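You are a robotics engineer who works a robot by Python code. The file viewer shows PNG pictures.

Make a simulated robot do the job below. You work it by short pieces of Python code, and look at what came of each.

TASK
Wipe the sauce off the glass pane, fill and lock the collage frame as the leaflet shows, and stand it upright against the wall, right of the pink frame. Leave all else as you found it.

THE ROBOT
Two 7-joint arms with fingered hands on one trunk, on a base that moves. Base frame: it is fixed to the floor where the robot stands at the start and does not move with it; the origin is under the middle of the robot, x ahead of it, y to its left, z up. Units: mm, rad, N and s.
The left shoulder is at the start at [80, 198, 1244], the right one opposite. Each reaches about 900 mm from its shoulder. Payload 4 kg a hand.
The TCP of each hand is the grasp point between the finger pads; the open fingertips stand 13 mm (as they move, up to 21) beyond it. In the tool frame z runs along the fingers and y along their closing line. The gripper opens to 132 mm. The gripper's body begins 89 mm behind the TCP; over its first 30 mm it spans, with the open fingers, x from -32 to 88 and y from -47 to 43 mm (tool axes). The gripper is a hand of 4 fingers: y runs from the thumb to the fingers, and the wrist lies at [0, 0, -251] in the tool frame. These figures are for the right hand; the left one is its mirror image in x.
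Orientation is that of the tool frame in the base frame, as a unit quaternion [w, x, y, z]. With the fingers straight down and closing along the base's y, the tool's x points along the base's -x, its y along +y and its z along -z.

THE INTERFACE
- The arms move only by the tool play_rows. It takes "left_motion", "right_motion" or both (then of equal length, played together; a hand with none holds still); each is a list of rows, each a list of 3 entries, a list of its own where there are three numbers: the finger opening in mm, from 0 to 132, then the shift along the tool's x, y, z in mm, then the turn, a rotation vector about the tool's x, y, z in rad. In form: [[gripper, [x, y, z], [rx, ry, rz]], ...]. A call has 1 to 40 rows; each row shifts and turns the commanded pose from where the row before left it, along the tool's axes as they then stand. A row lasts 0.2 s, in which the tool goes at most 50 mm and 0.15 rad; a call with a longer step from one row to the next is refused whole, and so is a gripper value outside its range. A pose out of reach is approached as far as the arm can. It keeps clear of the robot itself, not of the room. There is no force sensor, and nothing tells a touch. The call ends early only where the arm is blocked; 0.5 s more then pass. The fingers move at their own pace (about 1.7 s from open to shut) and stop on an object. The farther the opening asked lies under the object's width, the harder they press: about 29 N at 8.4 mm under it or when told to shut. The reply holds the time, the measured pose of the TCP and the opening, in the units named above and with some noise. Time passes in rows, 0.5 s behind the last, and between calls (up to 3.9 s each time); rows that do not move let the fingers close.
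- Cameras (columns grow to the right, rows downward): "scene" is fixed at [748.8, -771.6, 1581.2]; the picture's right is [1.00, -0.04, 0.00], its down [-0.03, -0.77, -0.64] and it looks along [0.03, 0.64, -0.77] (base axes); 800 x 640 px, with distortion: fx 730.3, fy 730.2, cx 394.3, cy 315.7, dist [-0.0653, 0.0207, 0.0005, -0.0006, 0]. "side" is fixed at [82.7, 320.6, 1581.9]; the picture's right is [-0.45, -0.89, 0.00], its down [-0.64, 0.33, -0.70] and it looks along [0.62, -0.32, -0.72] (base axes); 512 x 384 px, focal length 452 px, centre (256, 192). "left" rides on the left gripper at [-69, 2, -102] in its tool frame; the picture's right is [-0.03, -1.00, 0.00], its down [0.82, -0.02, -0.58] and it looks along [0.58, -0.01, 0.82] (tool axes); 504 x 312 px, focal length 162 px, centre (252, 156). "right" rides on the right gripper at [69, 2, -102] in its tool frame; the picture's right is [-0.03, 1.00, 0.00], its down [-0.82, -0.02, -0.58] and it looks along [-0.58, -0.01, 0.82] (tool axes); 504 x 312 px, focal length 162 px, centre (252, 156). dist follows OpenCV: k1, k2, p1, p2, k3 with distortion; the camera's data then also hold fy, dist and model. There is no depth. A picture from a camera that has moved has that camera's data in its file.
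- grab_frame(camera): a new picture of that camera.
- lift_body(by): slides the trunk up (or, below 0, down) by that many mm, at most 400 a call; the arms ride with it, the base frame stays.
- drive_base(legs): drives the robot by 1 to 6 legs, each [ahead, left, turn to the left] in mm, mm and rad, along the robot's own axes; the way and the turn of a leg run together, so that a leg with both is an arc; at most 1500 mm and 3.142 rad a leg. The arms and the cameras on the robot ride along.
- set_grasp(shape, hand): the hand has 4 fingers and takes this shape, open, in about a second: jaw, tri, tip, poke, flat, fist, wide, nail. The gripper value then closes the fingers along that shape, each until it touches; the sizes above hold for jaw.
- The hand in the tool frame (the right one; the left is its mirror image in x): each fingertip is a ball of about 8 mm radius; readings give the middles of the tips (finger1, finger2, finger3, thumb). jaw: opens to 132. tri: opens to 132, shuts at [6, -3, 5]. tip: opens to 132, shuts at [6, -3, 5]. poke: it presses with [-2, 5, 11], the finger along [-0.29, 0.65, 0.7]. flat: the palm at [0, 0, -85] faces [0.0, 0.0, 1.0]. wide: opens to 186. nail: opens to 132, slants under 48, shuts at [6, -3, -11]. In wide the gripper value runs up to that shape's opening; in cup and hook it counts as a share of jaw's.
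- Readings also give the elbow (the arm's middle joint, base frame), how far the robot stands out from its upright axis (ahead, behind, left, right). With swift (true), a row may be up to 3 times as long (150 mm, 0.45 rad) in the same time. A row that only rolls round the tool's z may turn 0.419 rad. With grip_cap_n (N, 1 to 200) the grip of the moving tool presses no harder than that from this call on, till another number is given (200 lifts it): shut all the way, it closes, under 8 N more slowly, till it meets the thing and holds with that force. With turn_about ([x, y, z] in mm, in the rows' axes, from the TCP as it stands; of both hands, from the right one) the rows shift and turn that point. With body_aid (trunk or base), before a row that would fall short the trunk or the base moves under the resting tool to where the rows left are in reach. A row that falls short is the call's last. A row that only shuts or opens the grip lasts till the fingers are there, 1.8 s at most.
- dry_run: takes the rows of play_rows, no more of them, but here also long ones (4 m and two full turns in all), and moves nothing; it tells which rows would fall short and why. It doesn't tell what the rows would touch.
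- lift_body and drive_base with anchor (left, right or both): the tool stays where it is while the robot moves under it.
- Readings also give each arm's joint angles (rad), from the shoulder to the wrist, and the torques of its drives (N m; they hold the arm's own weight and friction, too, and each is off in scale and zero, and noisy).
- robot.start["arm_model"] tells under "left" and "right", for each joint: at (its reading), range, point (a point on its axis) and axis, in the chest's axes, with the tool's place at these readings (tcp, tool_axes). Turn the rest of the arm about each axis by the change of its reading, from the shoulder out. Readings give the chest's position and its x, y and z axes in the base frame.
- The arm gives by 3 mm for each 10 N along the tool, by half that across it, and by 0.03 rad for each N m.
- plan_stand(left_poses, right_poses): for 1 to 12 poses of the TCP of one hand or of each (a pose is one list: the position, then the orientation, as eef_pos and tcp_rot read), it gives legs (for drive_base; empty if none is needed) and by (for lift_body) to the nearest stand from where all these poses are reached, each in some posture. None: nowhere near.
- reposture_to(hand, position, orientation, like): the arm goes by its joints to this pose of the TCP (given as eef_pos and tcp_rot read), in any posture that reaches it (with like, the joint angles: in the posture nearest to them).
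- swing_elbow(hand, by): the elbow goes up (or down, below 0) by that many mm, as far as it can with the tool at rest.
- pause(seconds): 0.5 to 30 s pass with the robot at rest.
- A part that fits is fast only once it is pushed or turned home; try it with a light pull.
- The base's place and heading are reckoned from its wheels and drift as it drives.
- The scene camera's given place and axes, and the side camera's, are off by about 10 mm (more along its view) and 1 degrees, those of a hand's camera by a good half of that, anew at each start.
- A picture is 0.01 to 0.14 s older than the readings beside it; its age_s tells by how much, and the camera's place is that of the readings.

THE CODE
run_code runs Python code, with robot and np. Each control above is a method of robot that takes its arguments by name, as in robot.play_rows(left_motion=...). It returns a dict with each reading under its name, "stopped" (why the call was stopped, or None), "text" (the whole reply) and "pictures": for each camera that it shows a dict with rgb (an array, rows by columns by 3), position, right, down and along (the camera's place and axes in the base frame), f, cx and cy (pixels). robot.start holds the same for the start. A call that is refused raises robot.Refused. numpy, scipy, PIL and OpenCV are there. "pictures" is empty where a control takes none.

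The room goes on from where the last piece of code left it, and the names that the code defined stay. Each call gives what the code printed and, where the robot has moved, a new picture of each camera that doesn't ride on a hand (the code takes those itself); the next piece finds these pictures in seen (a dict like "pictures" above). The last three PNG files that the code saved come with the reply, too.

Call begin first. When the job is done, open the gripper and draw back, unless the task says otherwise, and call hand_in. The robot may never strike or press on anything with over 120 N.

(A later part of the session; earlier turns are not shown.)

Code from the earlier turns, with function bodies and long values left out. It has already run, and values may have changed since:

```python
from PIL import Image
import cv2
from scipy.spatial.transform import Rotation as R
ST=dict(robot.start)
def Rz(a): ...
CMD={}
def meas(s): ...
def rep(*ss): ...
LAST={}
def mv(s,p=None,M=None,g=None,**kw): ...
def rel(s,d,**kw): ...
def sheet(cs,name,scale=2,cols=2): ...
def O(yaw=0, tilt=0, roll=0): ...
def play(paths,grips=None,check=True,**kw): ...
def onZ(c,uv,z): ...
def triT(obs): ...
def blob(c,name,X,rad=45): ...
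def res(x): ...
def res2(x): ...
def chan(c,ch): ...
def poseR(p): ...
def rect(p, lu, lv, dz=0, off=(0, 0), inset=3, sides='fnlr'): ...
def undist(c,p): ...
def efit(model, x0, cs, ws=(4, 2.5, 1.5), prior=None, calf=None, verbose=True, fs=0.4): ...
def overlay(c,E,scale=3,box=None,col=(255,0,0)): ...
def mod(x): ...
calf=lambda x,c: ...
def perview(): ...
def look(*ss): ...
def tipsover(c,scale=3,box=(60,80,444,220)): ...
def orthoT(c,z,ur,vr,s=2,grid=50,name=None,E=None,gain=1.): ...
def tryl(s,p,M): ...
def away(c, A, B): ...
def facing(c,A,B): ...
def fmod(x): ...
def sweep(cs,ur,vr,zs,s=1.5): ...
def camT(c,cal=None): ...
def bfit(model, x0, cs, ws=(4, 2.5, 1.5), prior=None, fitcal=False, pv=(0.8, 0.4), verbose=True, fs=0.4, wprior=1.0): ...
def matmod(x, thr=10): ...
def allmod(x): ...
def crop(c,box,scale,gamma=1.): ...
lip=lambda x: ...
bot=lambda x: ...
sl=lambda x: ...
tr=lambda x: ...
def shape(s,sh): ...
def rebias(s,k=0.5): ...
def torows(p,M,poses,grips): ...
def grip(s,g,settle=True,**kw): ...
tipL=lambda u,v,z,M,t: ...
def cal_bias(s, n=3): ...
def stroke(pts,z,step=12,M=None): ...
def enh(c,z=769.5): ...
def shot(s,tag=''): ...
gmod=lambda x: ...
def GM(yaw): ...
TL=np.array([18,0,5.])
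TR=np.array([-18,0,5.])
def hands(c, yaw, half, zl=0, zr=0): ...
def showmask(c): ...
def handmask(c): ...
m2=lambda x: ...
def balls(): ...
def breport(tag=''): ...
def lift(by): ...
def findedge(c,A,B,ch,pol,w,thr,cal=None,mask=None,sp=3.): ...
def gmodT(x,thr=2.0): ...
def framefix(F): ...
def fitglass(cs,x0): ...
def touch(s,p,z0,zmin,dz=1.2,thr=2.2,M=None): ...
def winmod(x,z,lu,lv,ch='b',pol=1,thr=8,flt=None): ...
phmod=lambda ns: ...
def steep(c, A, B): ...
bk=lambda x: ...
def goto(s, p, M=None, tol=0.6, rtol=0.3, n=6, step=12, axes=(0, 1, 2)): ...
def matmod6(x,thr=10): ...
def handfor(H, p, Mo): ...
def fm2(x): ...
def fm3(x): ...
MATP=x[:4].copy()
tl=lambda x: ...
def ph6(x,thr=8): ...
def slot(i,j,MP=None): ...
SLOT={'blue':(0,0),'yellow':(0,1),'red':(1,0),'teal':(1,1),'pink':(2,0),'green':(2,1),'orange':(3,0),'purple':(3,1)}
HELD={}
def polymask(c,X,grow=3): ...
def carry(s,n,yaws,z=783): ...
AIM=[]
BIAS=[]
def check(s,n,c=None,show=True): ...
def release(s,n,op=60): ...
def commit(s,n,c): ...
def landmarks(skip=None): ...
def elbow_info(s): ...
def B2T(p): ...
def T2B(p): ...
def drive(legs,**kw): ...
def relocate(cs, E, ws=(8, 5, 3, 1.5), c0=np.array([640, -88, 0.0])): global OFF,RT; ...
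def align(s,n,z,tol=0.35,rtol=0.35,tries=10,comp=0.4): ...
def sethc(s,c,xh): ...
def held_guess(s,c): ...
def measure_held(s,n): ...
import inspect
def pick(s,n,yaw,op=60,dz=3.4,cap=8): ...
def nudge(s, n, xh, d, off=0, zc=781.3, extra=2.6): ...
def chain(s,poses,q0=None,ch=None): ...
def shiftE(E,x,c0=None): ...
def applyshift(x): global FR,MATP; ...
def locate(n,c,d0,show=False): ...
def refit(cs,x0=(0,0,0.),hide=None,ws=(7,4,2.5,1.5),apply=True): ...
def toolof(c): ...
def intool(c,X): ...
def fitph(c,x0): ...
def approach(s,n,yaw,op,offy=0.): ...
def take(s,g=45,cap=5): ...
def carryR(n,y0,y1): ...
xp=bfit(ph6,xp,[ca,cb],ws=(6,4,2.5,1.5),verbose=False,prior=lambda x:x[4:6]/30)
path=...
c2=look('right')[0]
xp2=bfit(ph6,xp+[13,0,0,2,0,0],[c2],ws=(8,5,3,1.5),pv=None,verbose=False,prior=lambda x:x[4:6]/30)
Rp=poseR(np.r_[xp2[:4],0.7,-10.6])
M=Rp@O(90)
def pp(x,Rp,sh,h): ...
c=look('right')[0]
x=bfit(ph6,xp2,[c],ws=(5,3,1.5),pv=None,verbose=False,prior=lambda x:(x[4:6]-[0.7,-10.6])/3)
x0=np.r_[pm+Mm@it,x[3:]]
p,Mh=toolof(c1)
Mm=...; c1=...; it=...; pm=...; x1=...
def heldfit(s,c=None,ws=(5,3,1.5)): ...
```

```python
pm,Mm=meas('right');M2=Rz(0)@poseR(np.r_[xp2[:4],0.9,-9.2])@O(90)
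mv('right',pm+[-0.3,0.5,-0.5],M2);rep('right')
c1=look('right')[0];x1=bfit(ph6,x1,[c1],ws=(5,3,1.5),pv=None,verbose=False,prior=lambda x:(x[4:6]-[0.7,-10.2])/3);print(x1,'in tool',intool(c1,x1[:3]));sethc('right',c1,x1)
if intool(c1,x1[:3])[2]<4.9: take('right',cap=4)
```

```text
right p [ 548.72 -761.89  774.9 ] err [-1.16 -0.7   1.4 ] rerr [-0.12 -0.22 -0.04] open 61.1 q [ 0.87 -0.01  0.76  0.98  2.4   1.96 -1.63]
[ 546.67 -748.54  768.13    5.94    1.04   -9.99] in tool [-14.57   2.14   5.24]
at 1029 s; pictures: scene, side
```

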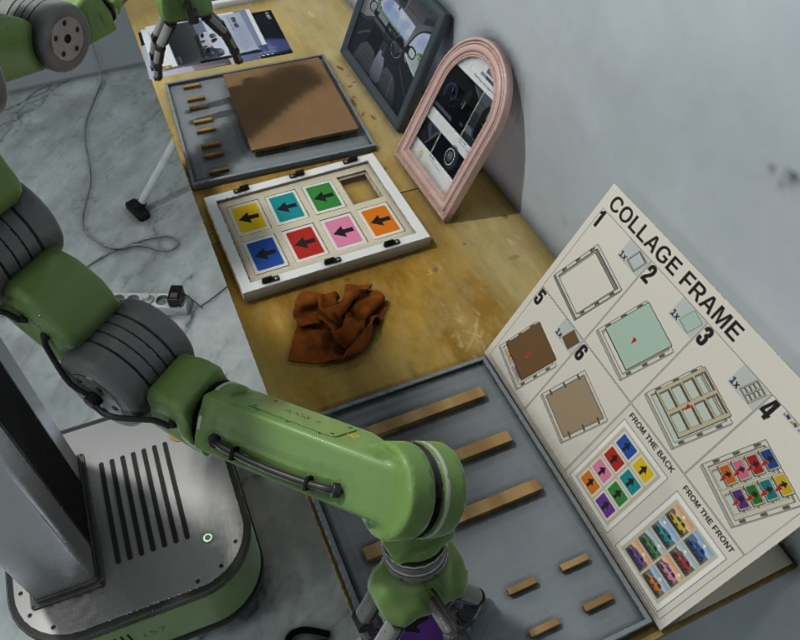

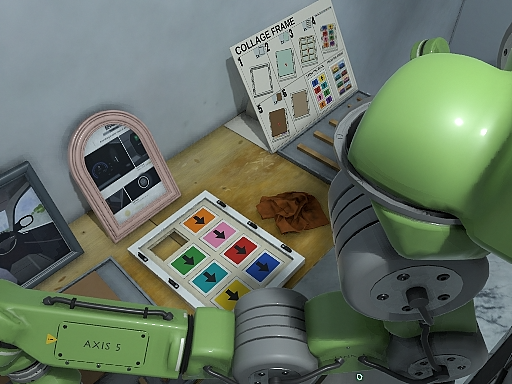

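```python
pm,Mm=meas('right');print([np.round(pm+Mm@np.array(t_),1) for t_ in ST['right_fingertips']])
p0=CMD['right'][0];M2=poseR(np.r_[xp2[:4],0.9,-9.8])@O(90)
play({'right':[(p0+[0.3,0,1.5],M2),(p0+[1.5,0.1,1.2],M2),(p0+[2.3,0.2,0],M2),(p0+[2.6,0.2,-0.8],M2)]},{'right':[57]*4});rep('right')
c1=look('right')[0];x1=bfit(ph6,x1+[2,0,0,0,0,0],[c1],ws=(5,3,1.5),pv=None,verbose=False,prior=lambda x:(x[4:6]-[0.7,-10.2])/3);print(x1,'in tool',intool(c1,x1[:3]));sethc('right',c1,x1)
pm,Mm=meas('right');print([np.round(pm+Mm@np.array(t_),1) for t_ in ST['right_fingertips']])
sheet([overlay(c1,ph6(x1),4.5,(130,30,374,220))],'a.png',1,2)
```

```text
[array([ 512.5, -783.4,  773.9]), array([ 508.8, -748.5,  767.4]), array([ 587.5, -740.4,  765.2]), array([ 588.2, -777.5,  772.5])]
right p [ 553.26 -761.44  774.8 ] err [ 0.78 -0.46  2.1 ] rerr [ 0.04 -0.36 -0.09] open 56.2 q [ 0.87 -0.01  0.75  0.99  2.4   1.94 -1.62]
[ 550.8  -748.97  768.73    5.37    0.81  -10.  ] in tool [-15.21   0.81   4.49]
[array([ 519.5, -783.8,  773.5]), array([ 514.2, -748.9,  767.2]), array([ 585.9, -740.9,  766.9]), array([ 590.7, -777.3,  772.4])]
at 1031 s; pictures: scene, side, a.png
```

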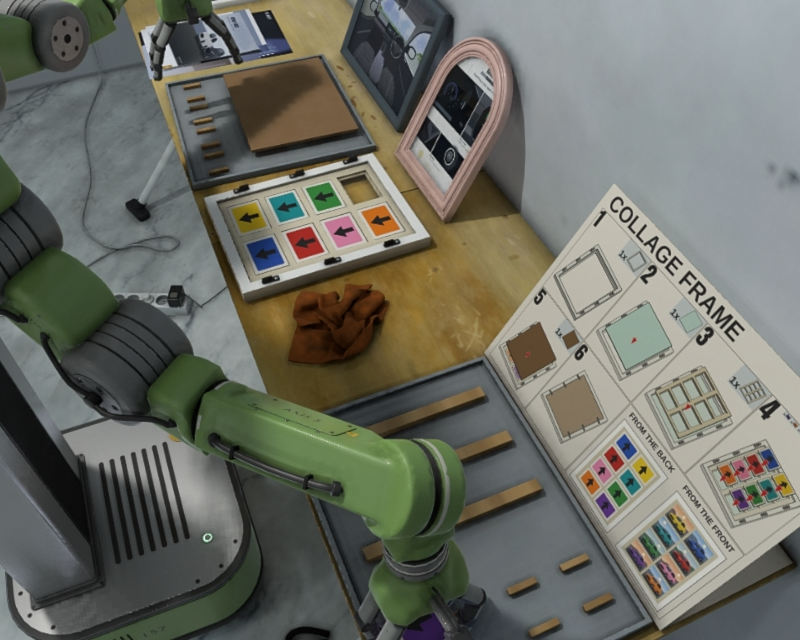

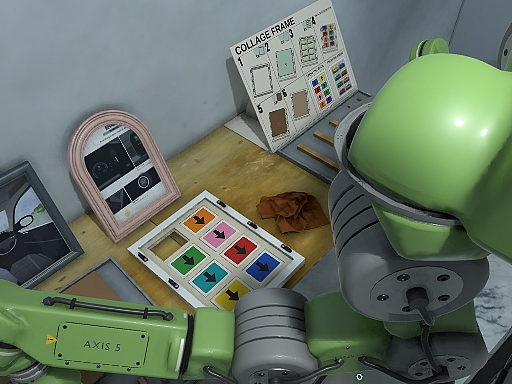

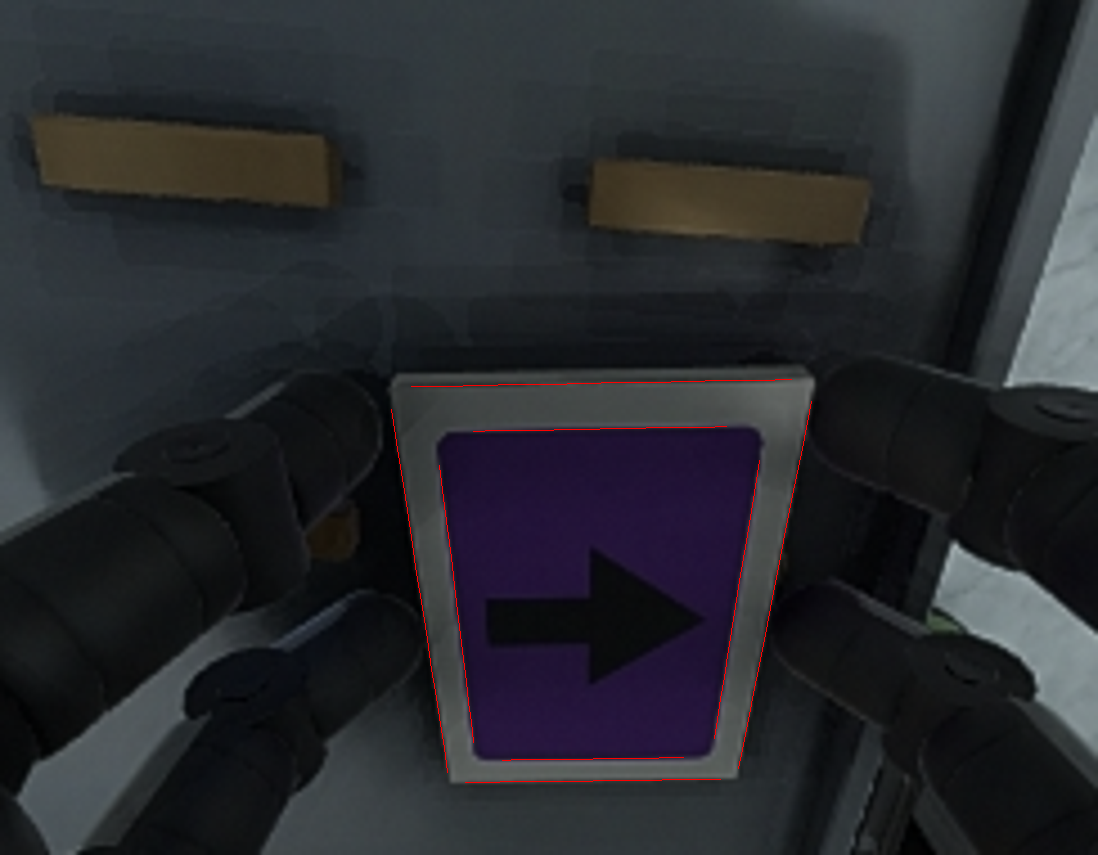

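```python
p0=CMD['right'][0];M2=poseR(np.r_[xp2[:4],0.9,-8.2])@O(90)
mv('right',p0+[0,0,0.6],M2);rep('right')
c1=look('right')[0];x1=bfit(ph6,x1,[c1],ws=(5,3,1.5),pv=None,verbose=False,prior=lambda x:(x[4:6]-[0.7,-10.2])/3);print(x1,'in tool',intool(c1,x1[:3]));sethc('right',c1,x1)
if intool(c1,x1[:3])[2]<5.0: take('right',cap=4)
```

```text
right p [ 552.88 -761.3   774.8 ] err [ 0.4  -0.32  1.5 ] rerr [-0.28 -0.26  0.03] open 56.8 q [ 0.87  0.01  0.75  0.97  2.4   1.97 -1.64]
[ 550.   -748.28  767.88    5.36    0.98   -9.93] in tool [-14.71   0.71   4.37]
grip 50.8
in hand [-14.61  -0.64   3.78] tilt [ 1.32 -9.01] open 50.8 n 194 med 0.11
in hand [-14.63  -0.6    3.83] tilt [ 1.77 -9.16] open 50.3 n 193 med 0.12
at 1038 s; pictures: scene, side, a.png
```

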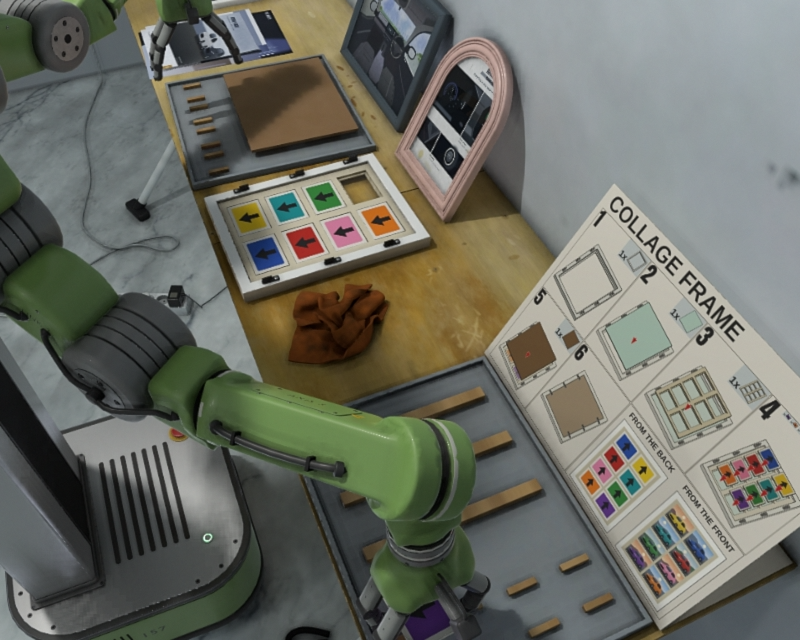

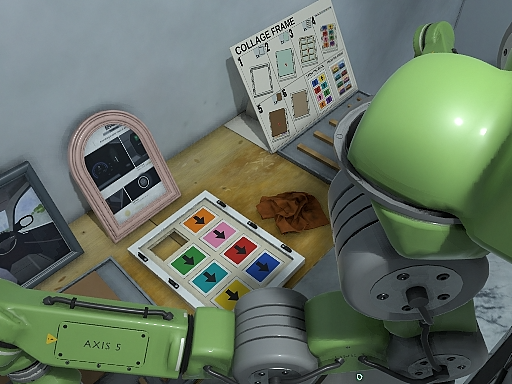

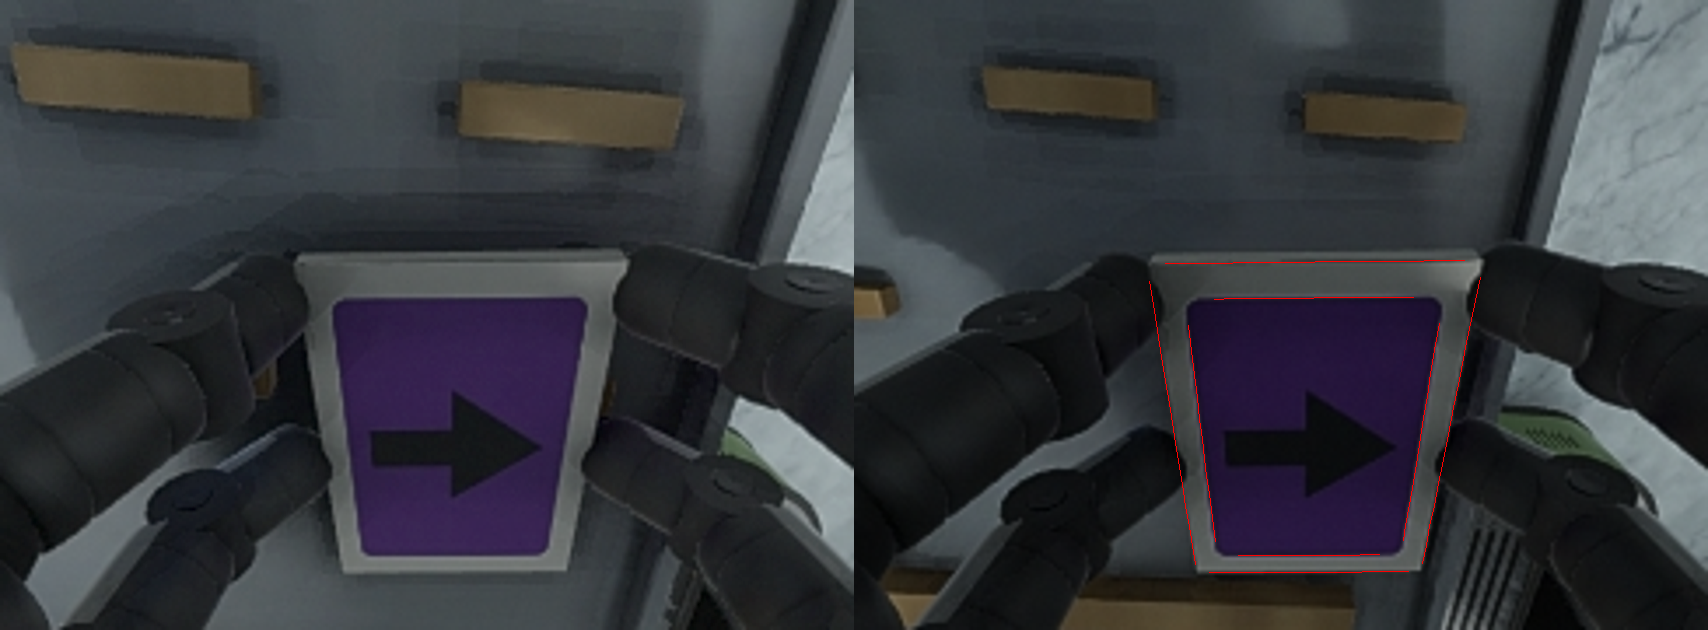

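```python
t=slot(*SLOT['purple']);H=HELD['right'];ph_,M1=handfor(H,t,Rz(MATP[3]));print(np.degrees(R.from_matrix(M1@O(90+MATP[3]).T).as_rotvec()))
M1=R.from_rotvec(0.6*R.from_matrix(M1@O(90+MATP[3]).T).as_rotvec()).as_matrix()@O(90+MATP[3]);pt=t-M1@H[0]
mv('right',[590,-720,828],M1,step=15);mv('right',[690,-520,832],step=25);mv('right',[690,-260,832],step=25);mv('right',np.r_[pt[:2],818],step=22)
rebias('right',0.5);mv('right',np.r_[pt[:2],799],step=10);rebias('right',0.4);AIM.clear();BIAS.clear()
xh,c=heldfit('right')
if np.abs(xh[4:]).max()<2.5 and ST['right_opening']>48:
    e,xh,c=measure_held('right','purple');mv('right',np.r_[CMD['right'][0][:2]-e[:2]*0.7,787.5],step=4)
    e,xh,c=align('right','purple',787.5,comp=0.0,tries=7);rep('right')
sheet([overlay(c,ph6(xh)+landmarks(),3.5,(100,20,404,240))],'b.png',1,1)
```

```text
[ 0.51 -0.88  0.74]
in hand [-14.55  -0.3    4.29] tilt [-0.72 -0.25] open 49.3 n 178 med 0.09
 offset [ 0.07 -0.89 -0.51] height 28.2 tilt [-0.12 -0.04] edges 7 0.1 | n 394 0.14
 offset [ 0.6  -1.06 -0.45] height 16.3 tilt [-0.01 -0.13] edges 7 0.12 | n 327 0.16
 offset [ 0.08  0.31 -0.05] height 16.4 tilt [ 0.04 -0.23] edges 7 0.12 | n 348 0.17
final [ 0.08  0.31 -0.05]
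right p [753.37 -53.27 787.  ] err [-0.04  0.63 -0.5 ] rerr [-0.17  0.12  0.27] open 49.6 q [-0.58  0.82  0.11  0.59  2.57  1.83 -0.03]
at 1052 s; pictures: scene, side, b.png
```

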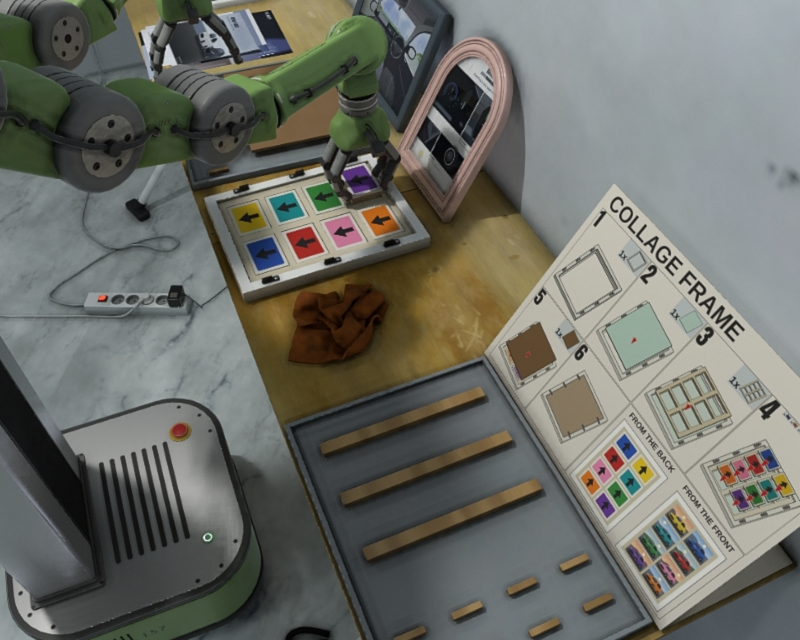

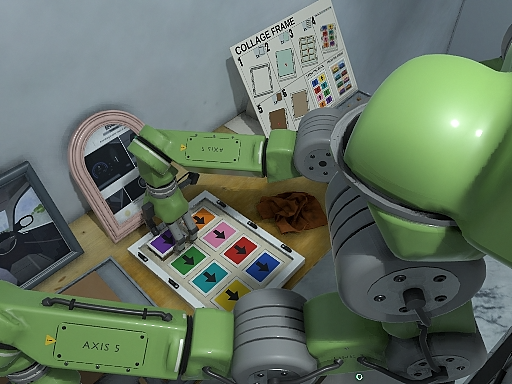

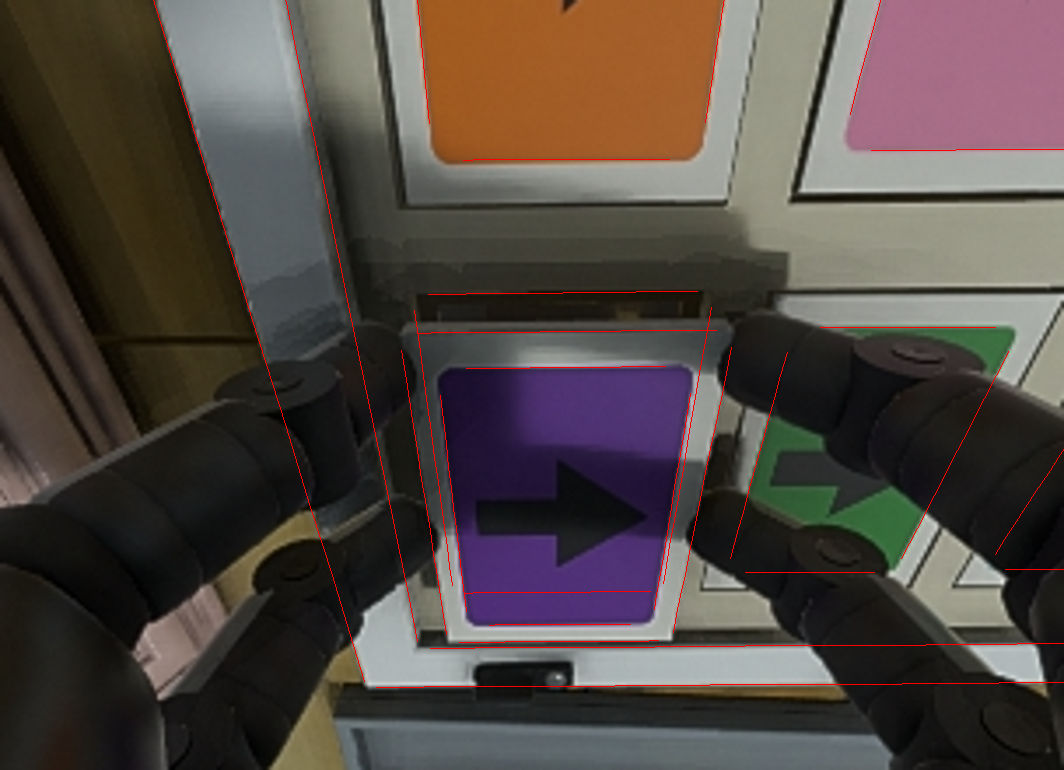

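```python
grip('right',58);rel('right',[0,0,22],step=6);mv('right',[738,-35,810],g=90,step=8)
xh,c=check('right','purple');sheet([crop(c,(110,30,374,220),4.5,0.8)],'a.png',1,1)
```

```text
purple lies at [ 0.26 -1.17] height 2.6 yaw -1.18 tilt [-0.25 -4.13] sd [0.14 0.2  0.57 0.3  1.68 0.65] n 118
at 1057 s; pictures: scene, side, a.png
```

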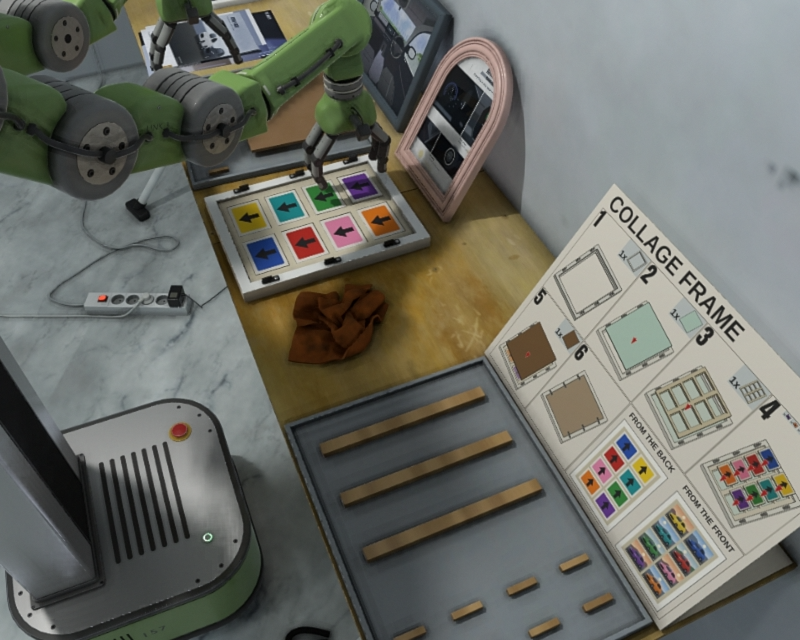

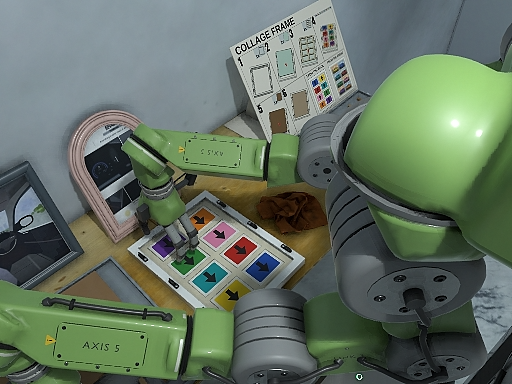

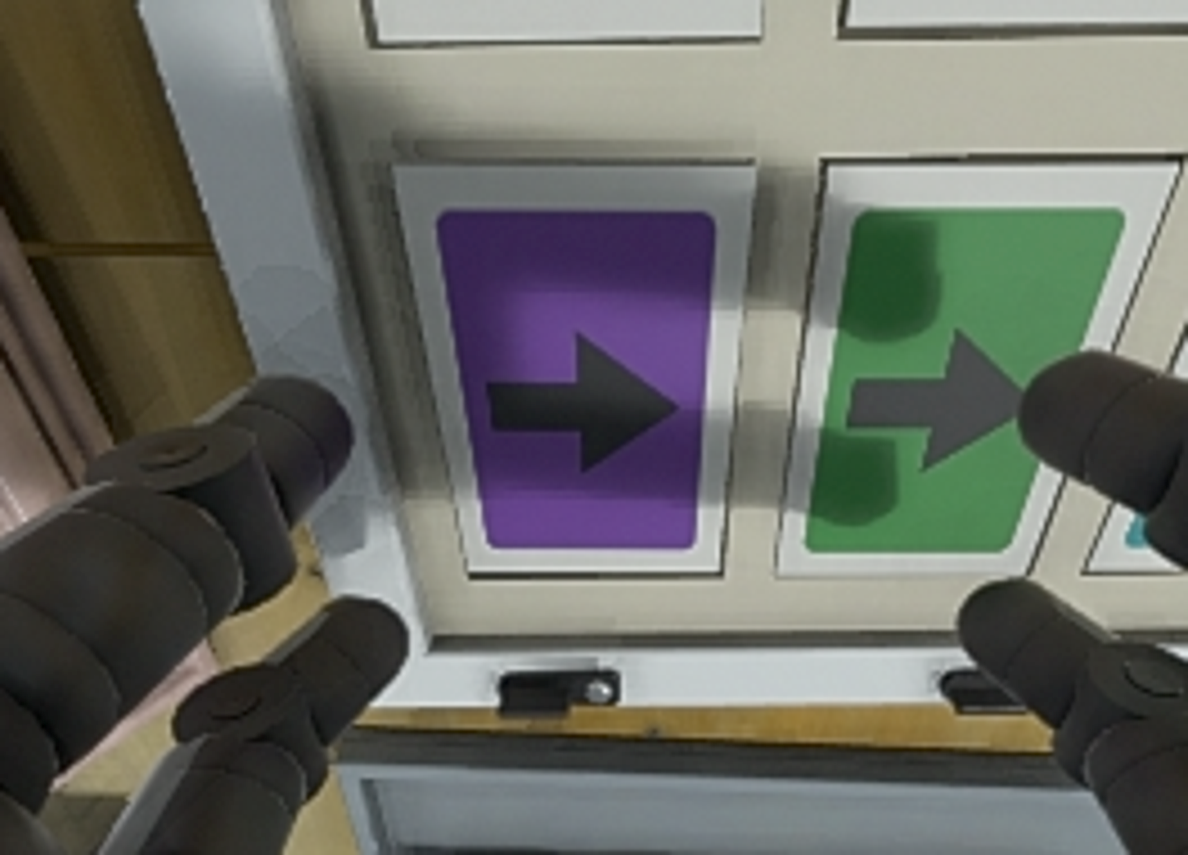

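```python
xo=xh.copy()
mv('right',[725,-85,820],O(90+MATP[3]),step=12);shape('right','poke')
nudge('right','purple',xo,(0,1),zc=783.0,extra=3.0)
mv('right',[742,0,812],step=12)
xh,c=check('right','purple');sheet([crop(c,(110,0,394,200),4.2,0.8)],'a.png',1,1)
```

```text
(array([-0.9 , -0.25, -0.4 ]), array([ 0.19,  0.13, -0.01]), 5)
right p [755.57 -84.07 782.7 ] err [ 0.55 -0.77 -0.3 ] rerr [-0.21 -0.29 -0.01] open 0.0 q [-0.54  0.73  0.18  0.66  2.53  1.89 -0.08]
purple lies at [ 0.32 -0.26] height 0.0 yaw -1.06 tilt [-0.83 -0.02] sd [0.17 0.16 0.4  0.26 2.38 1.32] n 118
at 1073 s; pictures: scene, side, a.png
```

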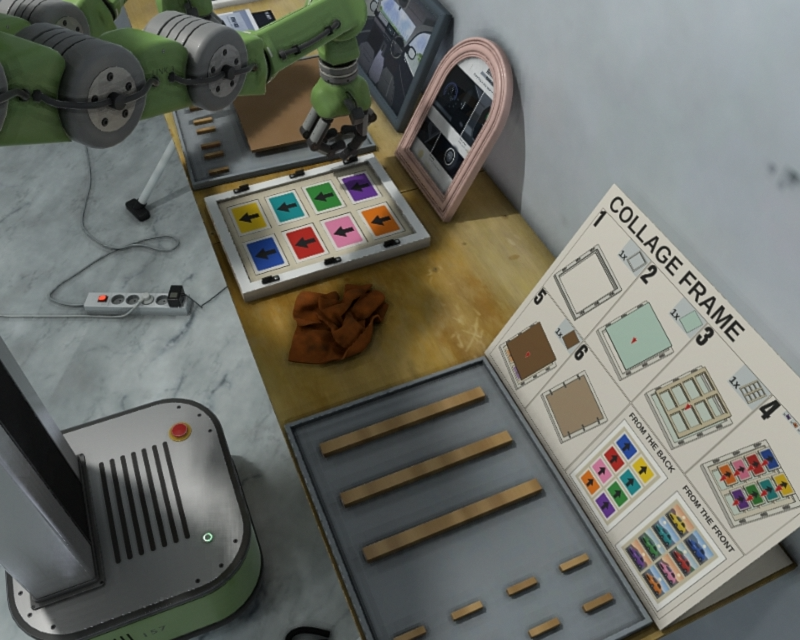

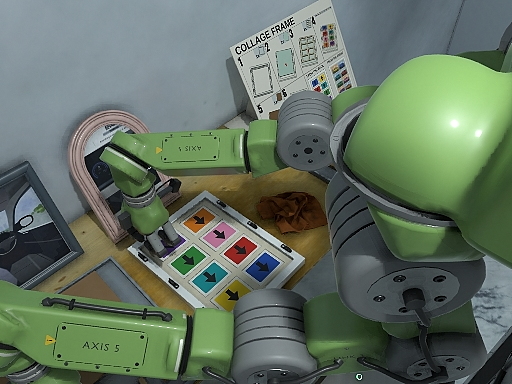

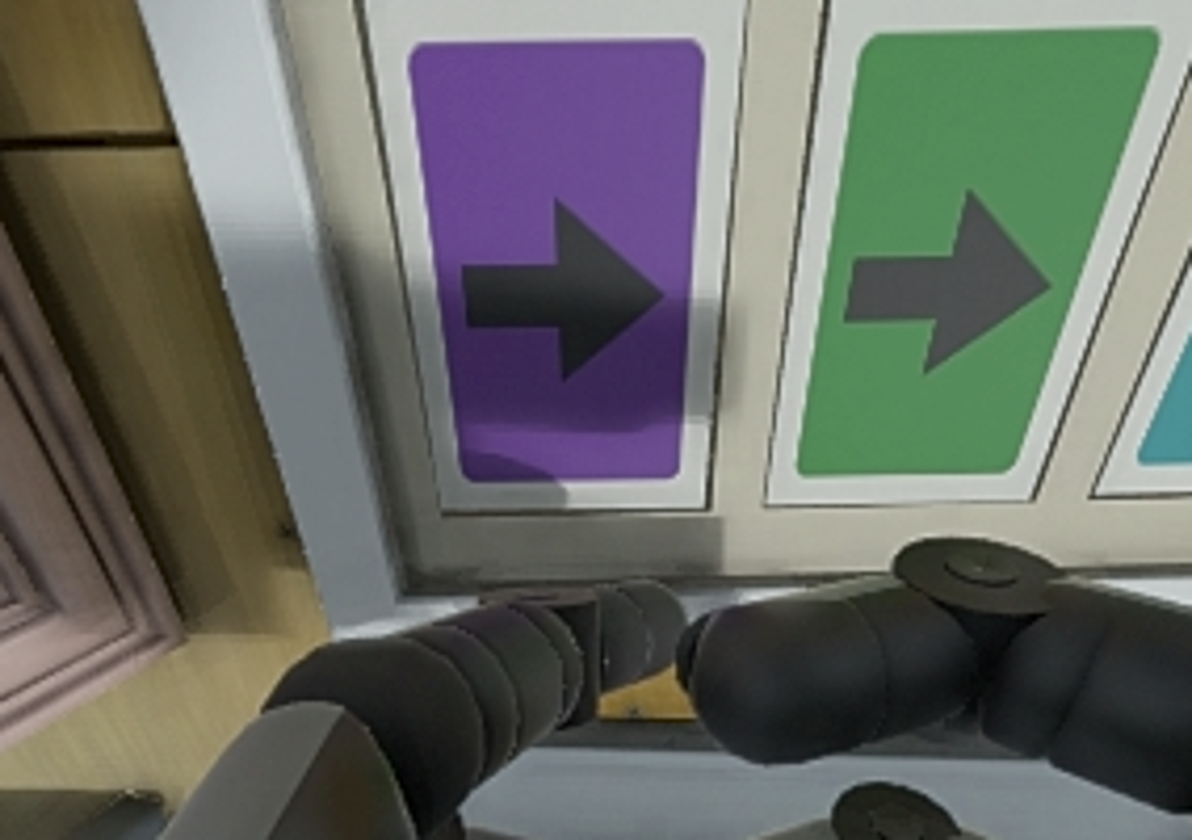

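```python
commit('right','purple',c)
sc=shot('scene')
def rectify(c,quad,w,h):
    Mh=cv2.getPerspectiveTransform(np.float32(quad),np.float32([[0,0],[w,0],[w,h],[0,h]]));return cv2.warpPerspective(c['rgb'],Mh,(w,h),flags=cv2.INTER_CUBIC)
a=rectify(sc,[[614,184],[860,432],[658,626],[486,352]],1100,850)
b=np.rot90(orthoT(sc,767,(485,825),(-225,45),s=2.5,grid=0),2)
sheet([a,np.ascontiguousarray(b)],'a.png',1,2)
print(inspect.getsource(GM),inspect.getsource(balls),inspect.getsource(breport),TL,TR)
```

```text
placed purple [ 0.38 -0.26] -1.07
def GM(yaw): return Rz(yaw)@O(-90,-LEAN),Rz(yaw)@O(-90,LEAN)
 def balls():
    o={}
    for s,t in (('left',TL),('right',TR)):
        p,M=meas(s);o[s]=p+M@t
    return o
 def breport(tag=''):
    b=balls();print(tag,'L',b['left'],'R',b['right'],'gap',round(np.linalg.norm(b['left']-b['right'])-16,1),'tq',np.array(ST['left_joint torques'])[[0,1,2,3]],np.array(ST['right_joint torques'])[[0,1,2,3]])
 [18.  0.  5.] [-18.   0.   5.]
at 1073 s; pictures: none, as the robot has not moved
```

View a.png

```text
The path a.png is not an absolute path, it should start with `/`. Maybe you meant /a.png?
```

```python
Image.fromarray(a).save('b.png');Image.fromarray(np.ascontiguousarray(b)).save('c.png')
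```

```text
at 1073 s; pictures: b.png, c.png
```

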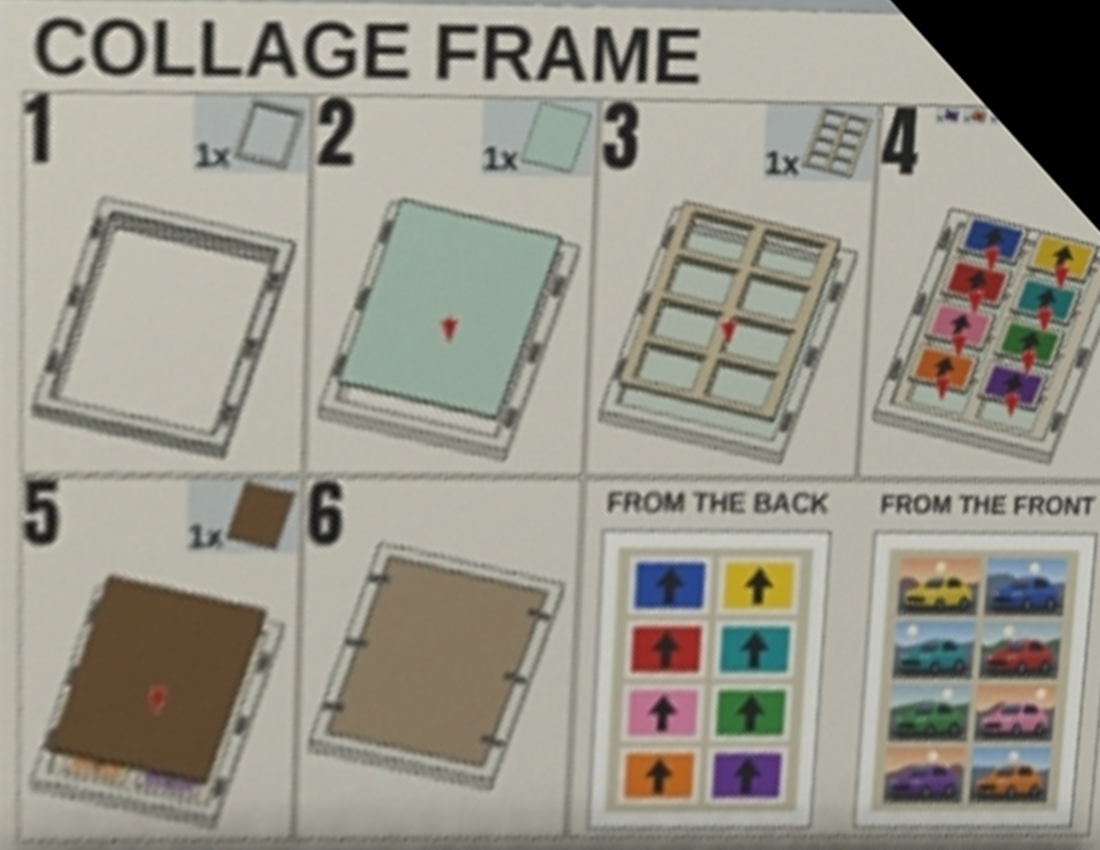

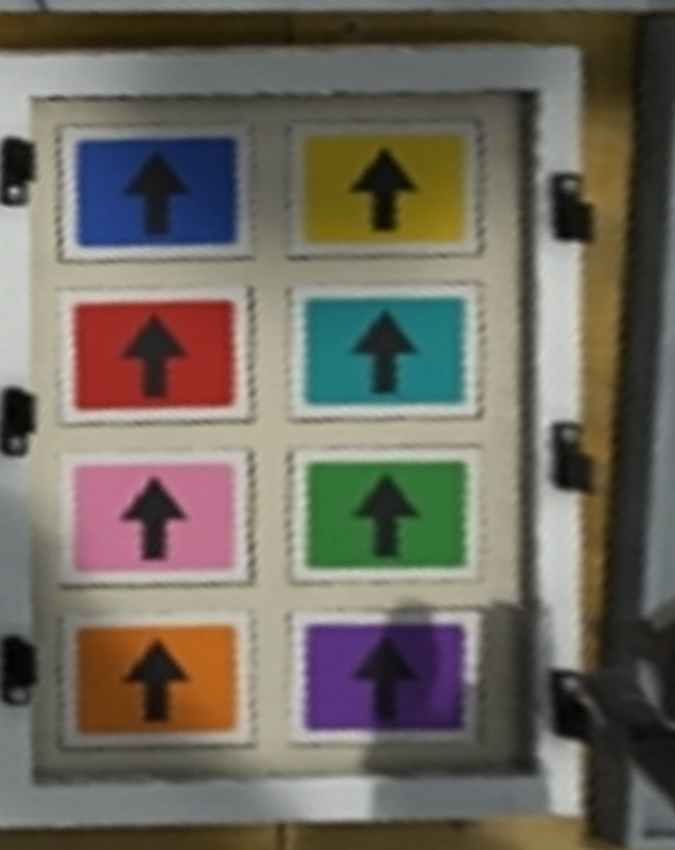

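```python
mv('right',[680,-120,850],step=20);shape('right','jaw')
mv('right',[660,-330,870],O(0),step=30)
mv('left',[600,200,880],step=25);rep()
drive([[0,262,0]])
ca=tryl('right',[670,-110,845],O(0));cb=tryl('right',[690,-130,840],O(90))
relocate([ca,cb],landmarks())
cs=[tryl('left',[700,330,850],O(-90)),tryl('left',[700,250,850],O(0)),tryl('left',[690,200,850],O(-90))]
sheet([crop(c,(0,0,504,312),1.7,0.9) for c in cs if c],'a.png',1,2)
```

```text
left p [599.37 199.28 880.7 ] err [-0.63 -0.72  0.7 ] rerr [ 0.25  0.04 -0.  ] open 131.4 q [ 0.5  -0.5   1.48  0.89  0.91 -2.39  0.4 ]
right p [ 659.71 -331.37  872.2 ] err [-0.29 -1.37  2.2 ] rerr [-0.34  0.06 -0.01] open 131.4 q [-0.12 -0.21  0.96  1.27  1.98  2.71  0.53]
base [186.14  82.88   0.  ] heading -0.58
drift [ 1.28 -0.58 -0.08] n 1872 med 0.41
at 1101 s; pictures: scene, side, a.png
```

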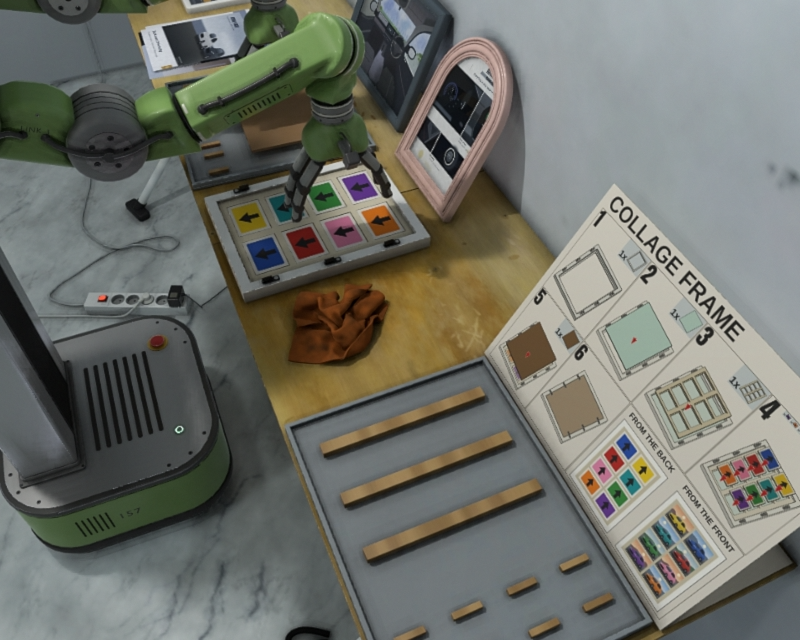

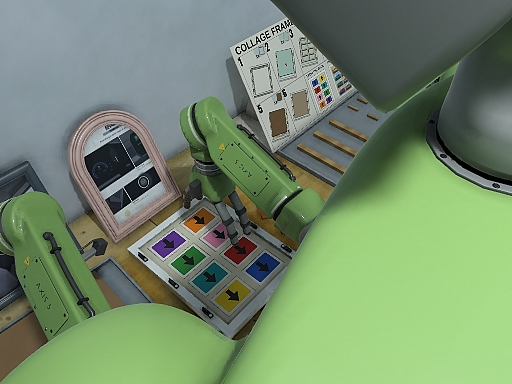

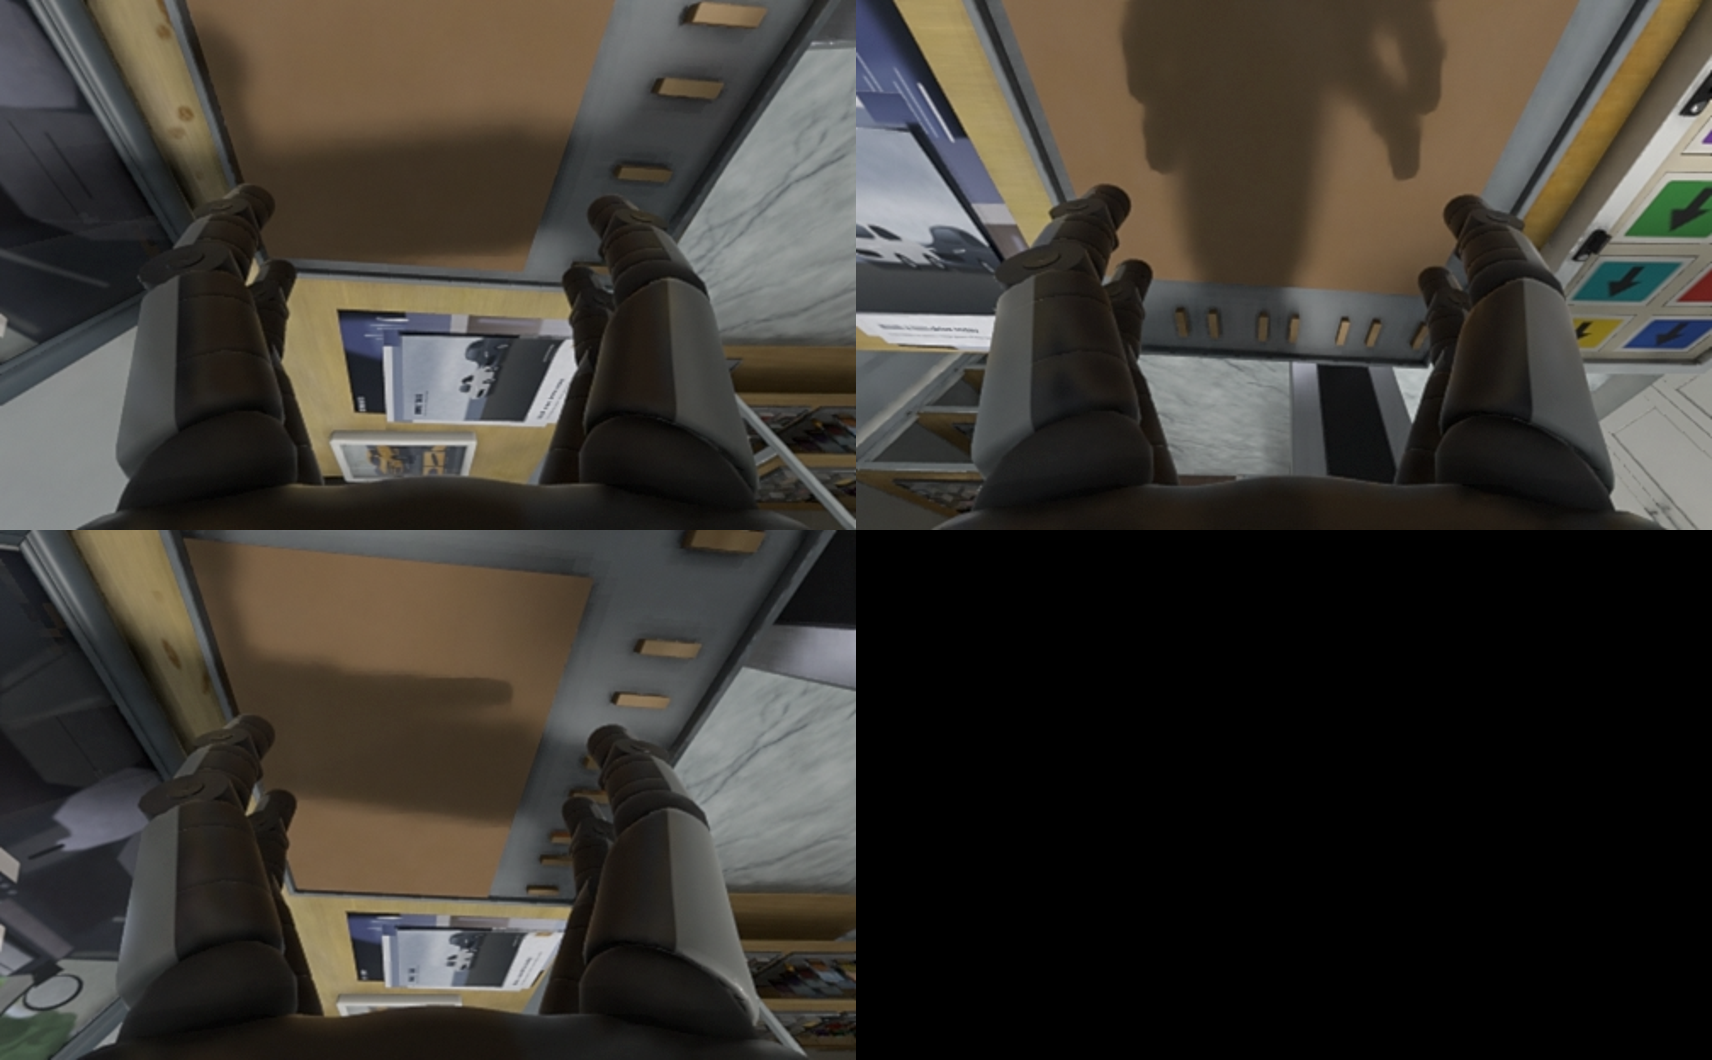

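```python
def bmod(x,dim=(274.3,204.3)):
    return [(p,q,'rb',-1,10,away) for p,q in rect(np.array(x),*dim)]
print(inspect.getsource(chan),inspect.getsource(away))
c=cs[2]
sheet([orthoT(c,775.3,(490,900),(60,450),s=2,grid=50,gain=1.3) for c in (cs[0],cs[2])]+[orthoT(cs[2],751,(490,900),(60,450),s=2,grid=50,gain=1.3),orthoT(seen and shot('scene'),775.3,(490,900),(60,450),s=2,grid=50)],'a.png',1,2)
```

```text
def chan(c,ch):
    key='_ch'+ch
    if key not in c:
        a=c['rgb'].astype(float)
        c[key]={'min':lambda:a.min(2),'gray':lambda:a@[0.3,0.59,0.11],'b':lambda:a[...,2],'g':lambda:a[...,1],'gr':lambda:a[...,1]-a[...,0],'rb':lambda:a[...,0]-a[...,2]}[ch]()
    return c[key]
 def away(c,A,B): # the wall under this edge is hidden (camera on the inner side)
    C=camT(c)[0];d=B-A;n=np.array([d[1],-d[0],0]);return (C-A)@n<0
at 1101 s; pictures: a.png
```

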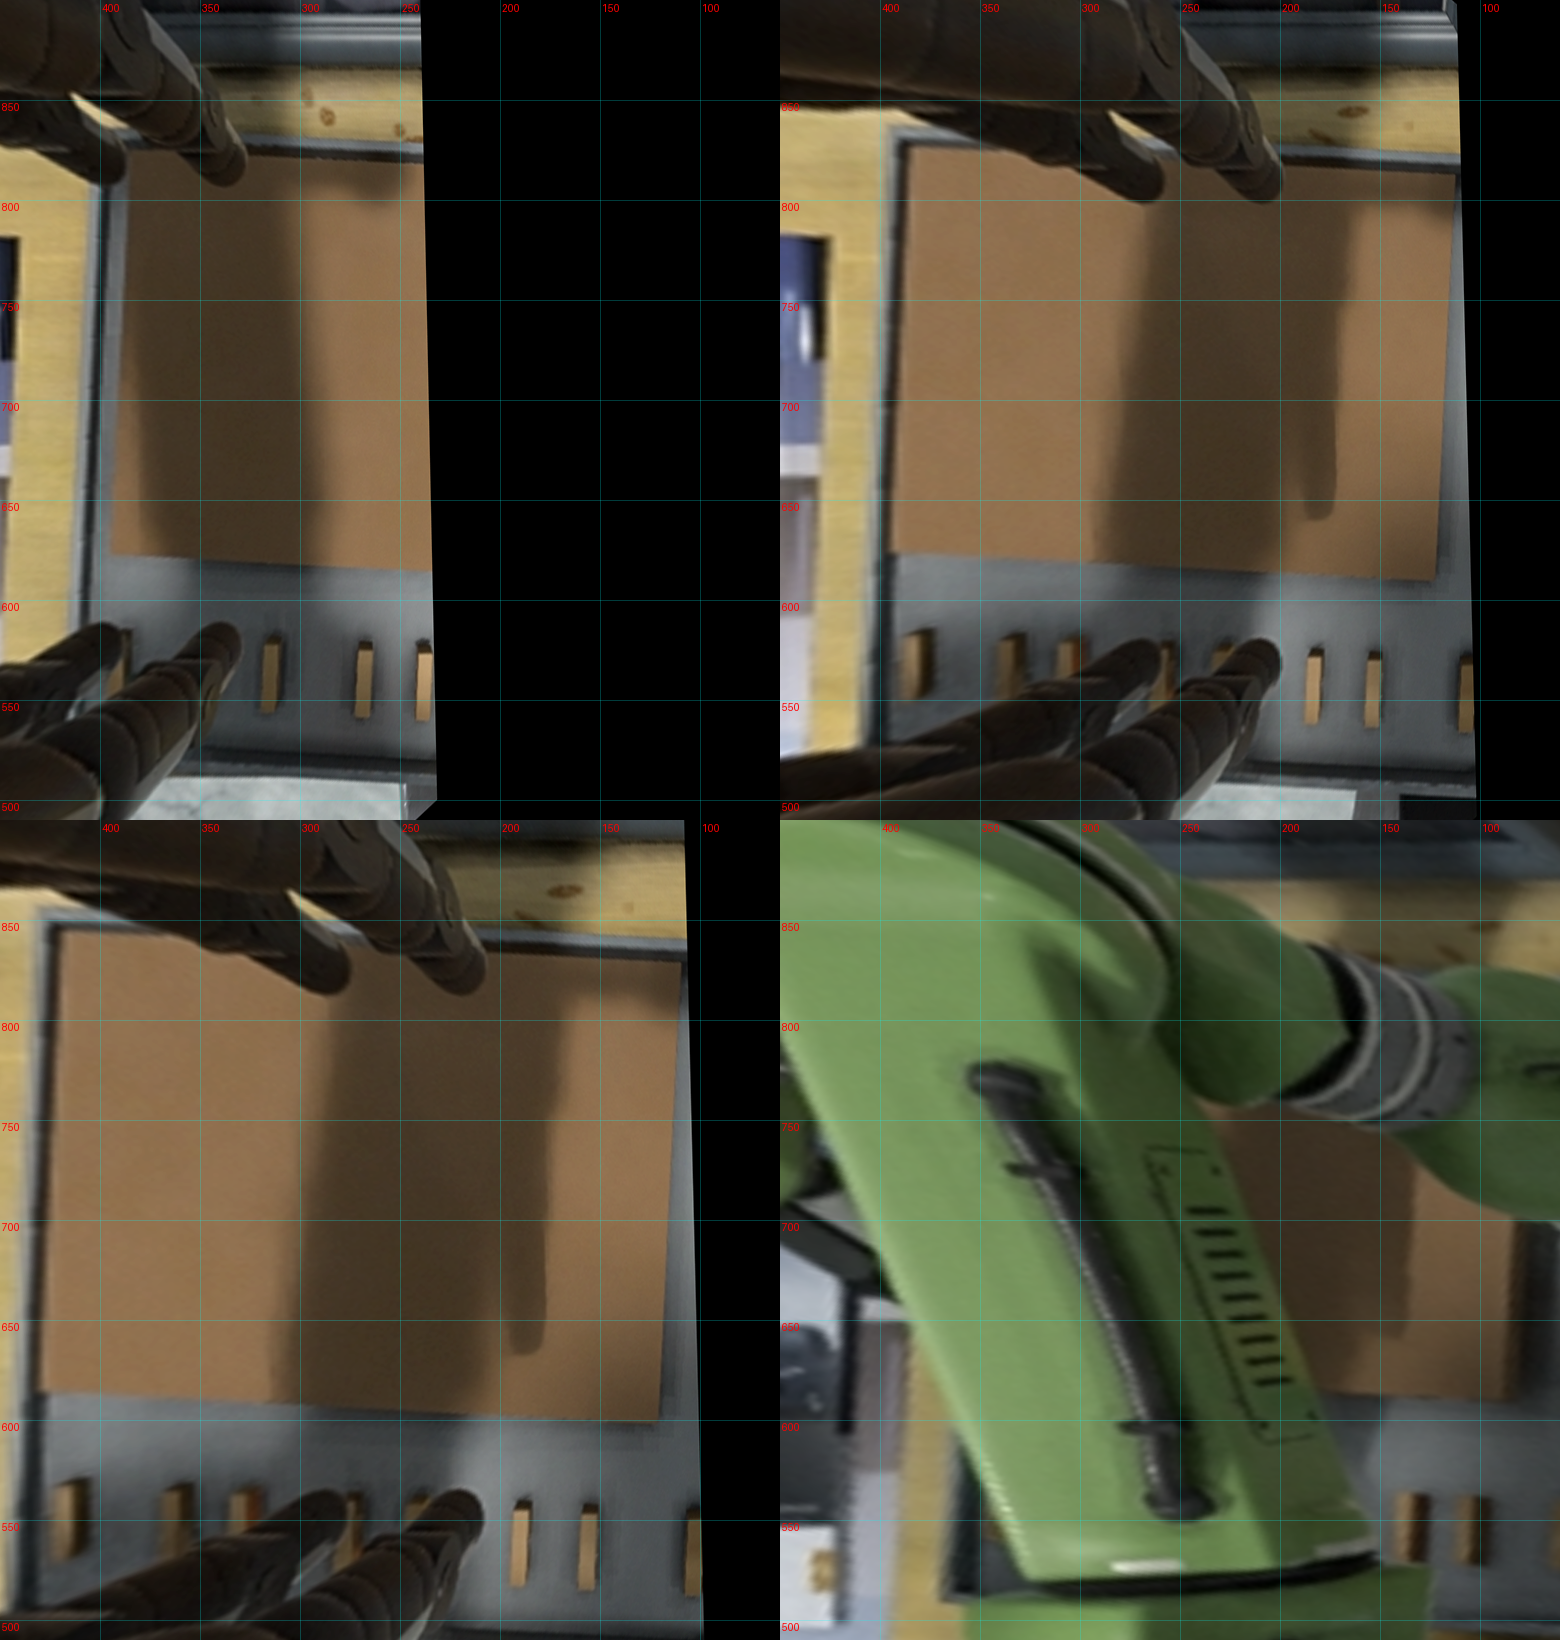

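```python
BK=bfit(bmod,[718,254,775.3,87.4],cs,ws=(6,4,2,1.5),verbose=False);print(BK);perview()
M=O(-2.6-90)
mv('left',[BK[0],BK[1],815],M,g=110,step=20);print(goto('left',[BK[0],BK[1],795],M,tol=0.8,rtol=0.4));print(ST['left_fingertips'])
zz=touch('left',BK[:2],791,783,dz=1.2,thr=1.8);rep('left')
```

```text
[717.35 254.26 774.25  87.1 ]
{250: (182, 0.08), 251: (190, 0.05), 252: (280, 0.1)}
(array([-0.42,  0.01, -0.1 ]), array([ 0.03,  0.16, -0.32]), 1)
[[-17.9, 63.0, 4.5], [17.3, 63.1, 5.1], [18.2, -62.8, 4.2], [-18.2, -62.6, 5.3]]
791.0 [715.99 252.59 792.6 ] [14.7  16.24  4.79]
789.8 [716.18 254.55 788.8 ] [14.9  16.53  4.97]
788.6 [718.58 253.55 788.7 ] [14.68 16.75  5.02]
787.4 [718.1  253.41 788.2 ] [14.63 16.64  4.95]
786.2 [717.58 254.02 788.2 ] [14.26 15.75  4.9 ]
left p [717.58 254.02 788.2 ] err [ 0.24 -0.23  2.  ] rerr [ 0.    0.   -0.32] open 106.5 q [-0.04 -0.11  1.12  0.67  0.7  -2.07  0.7 ]
at 1106 s; pictures: scene, side
```

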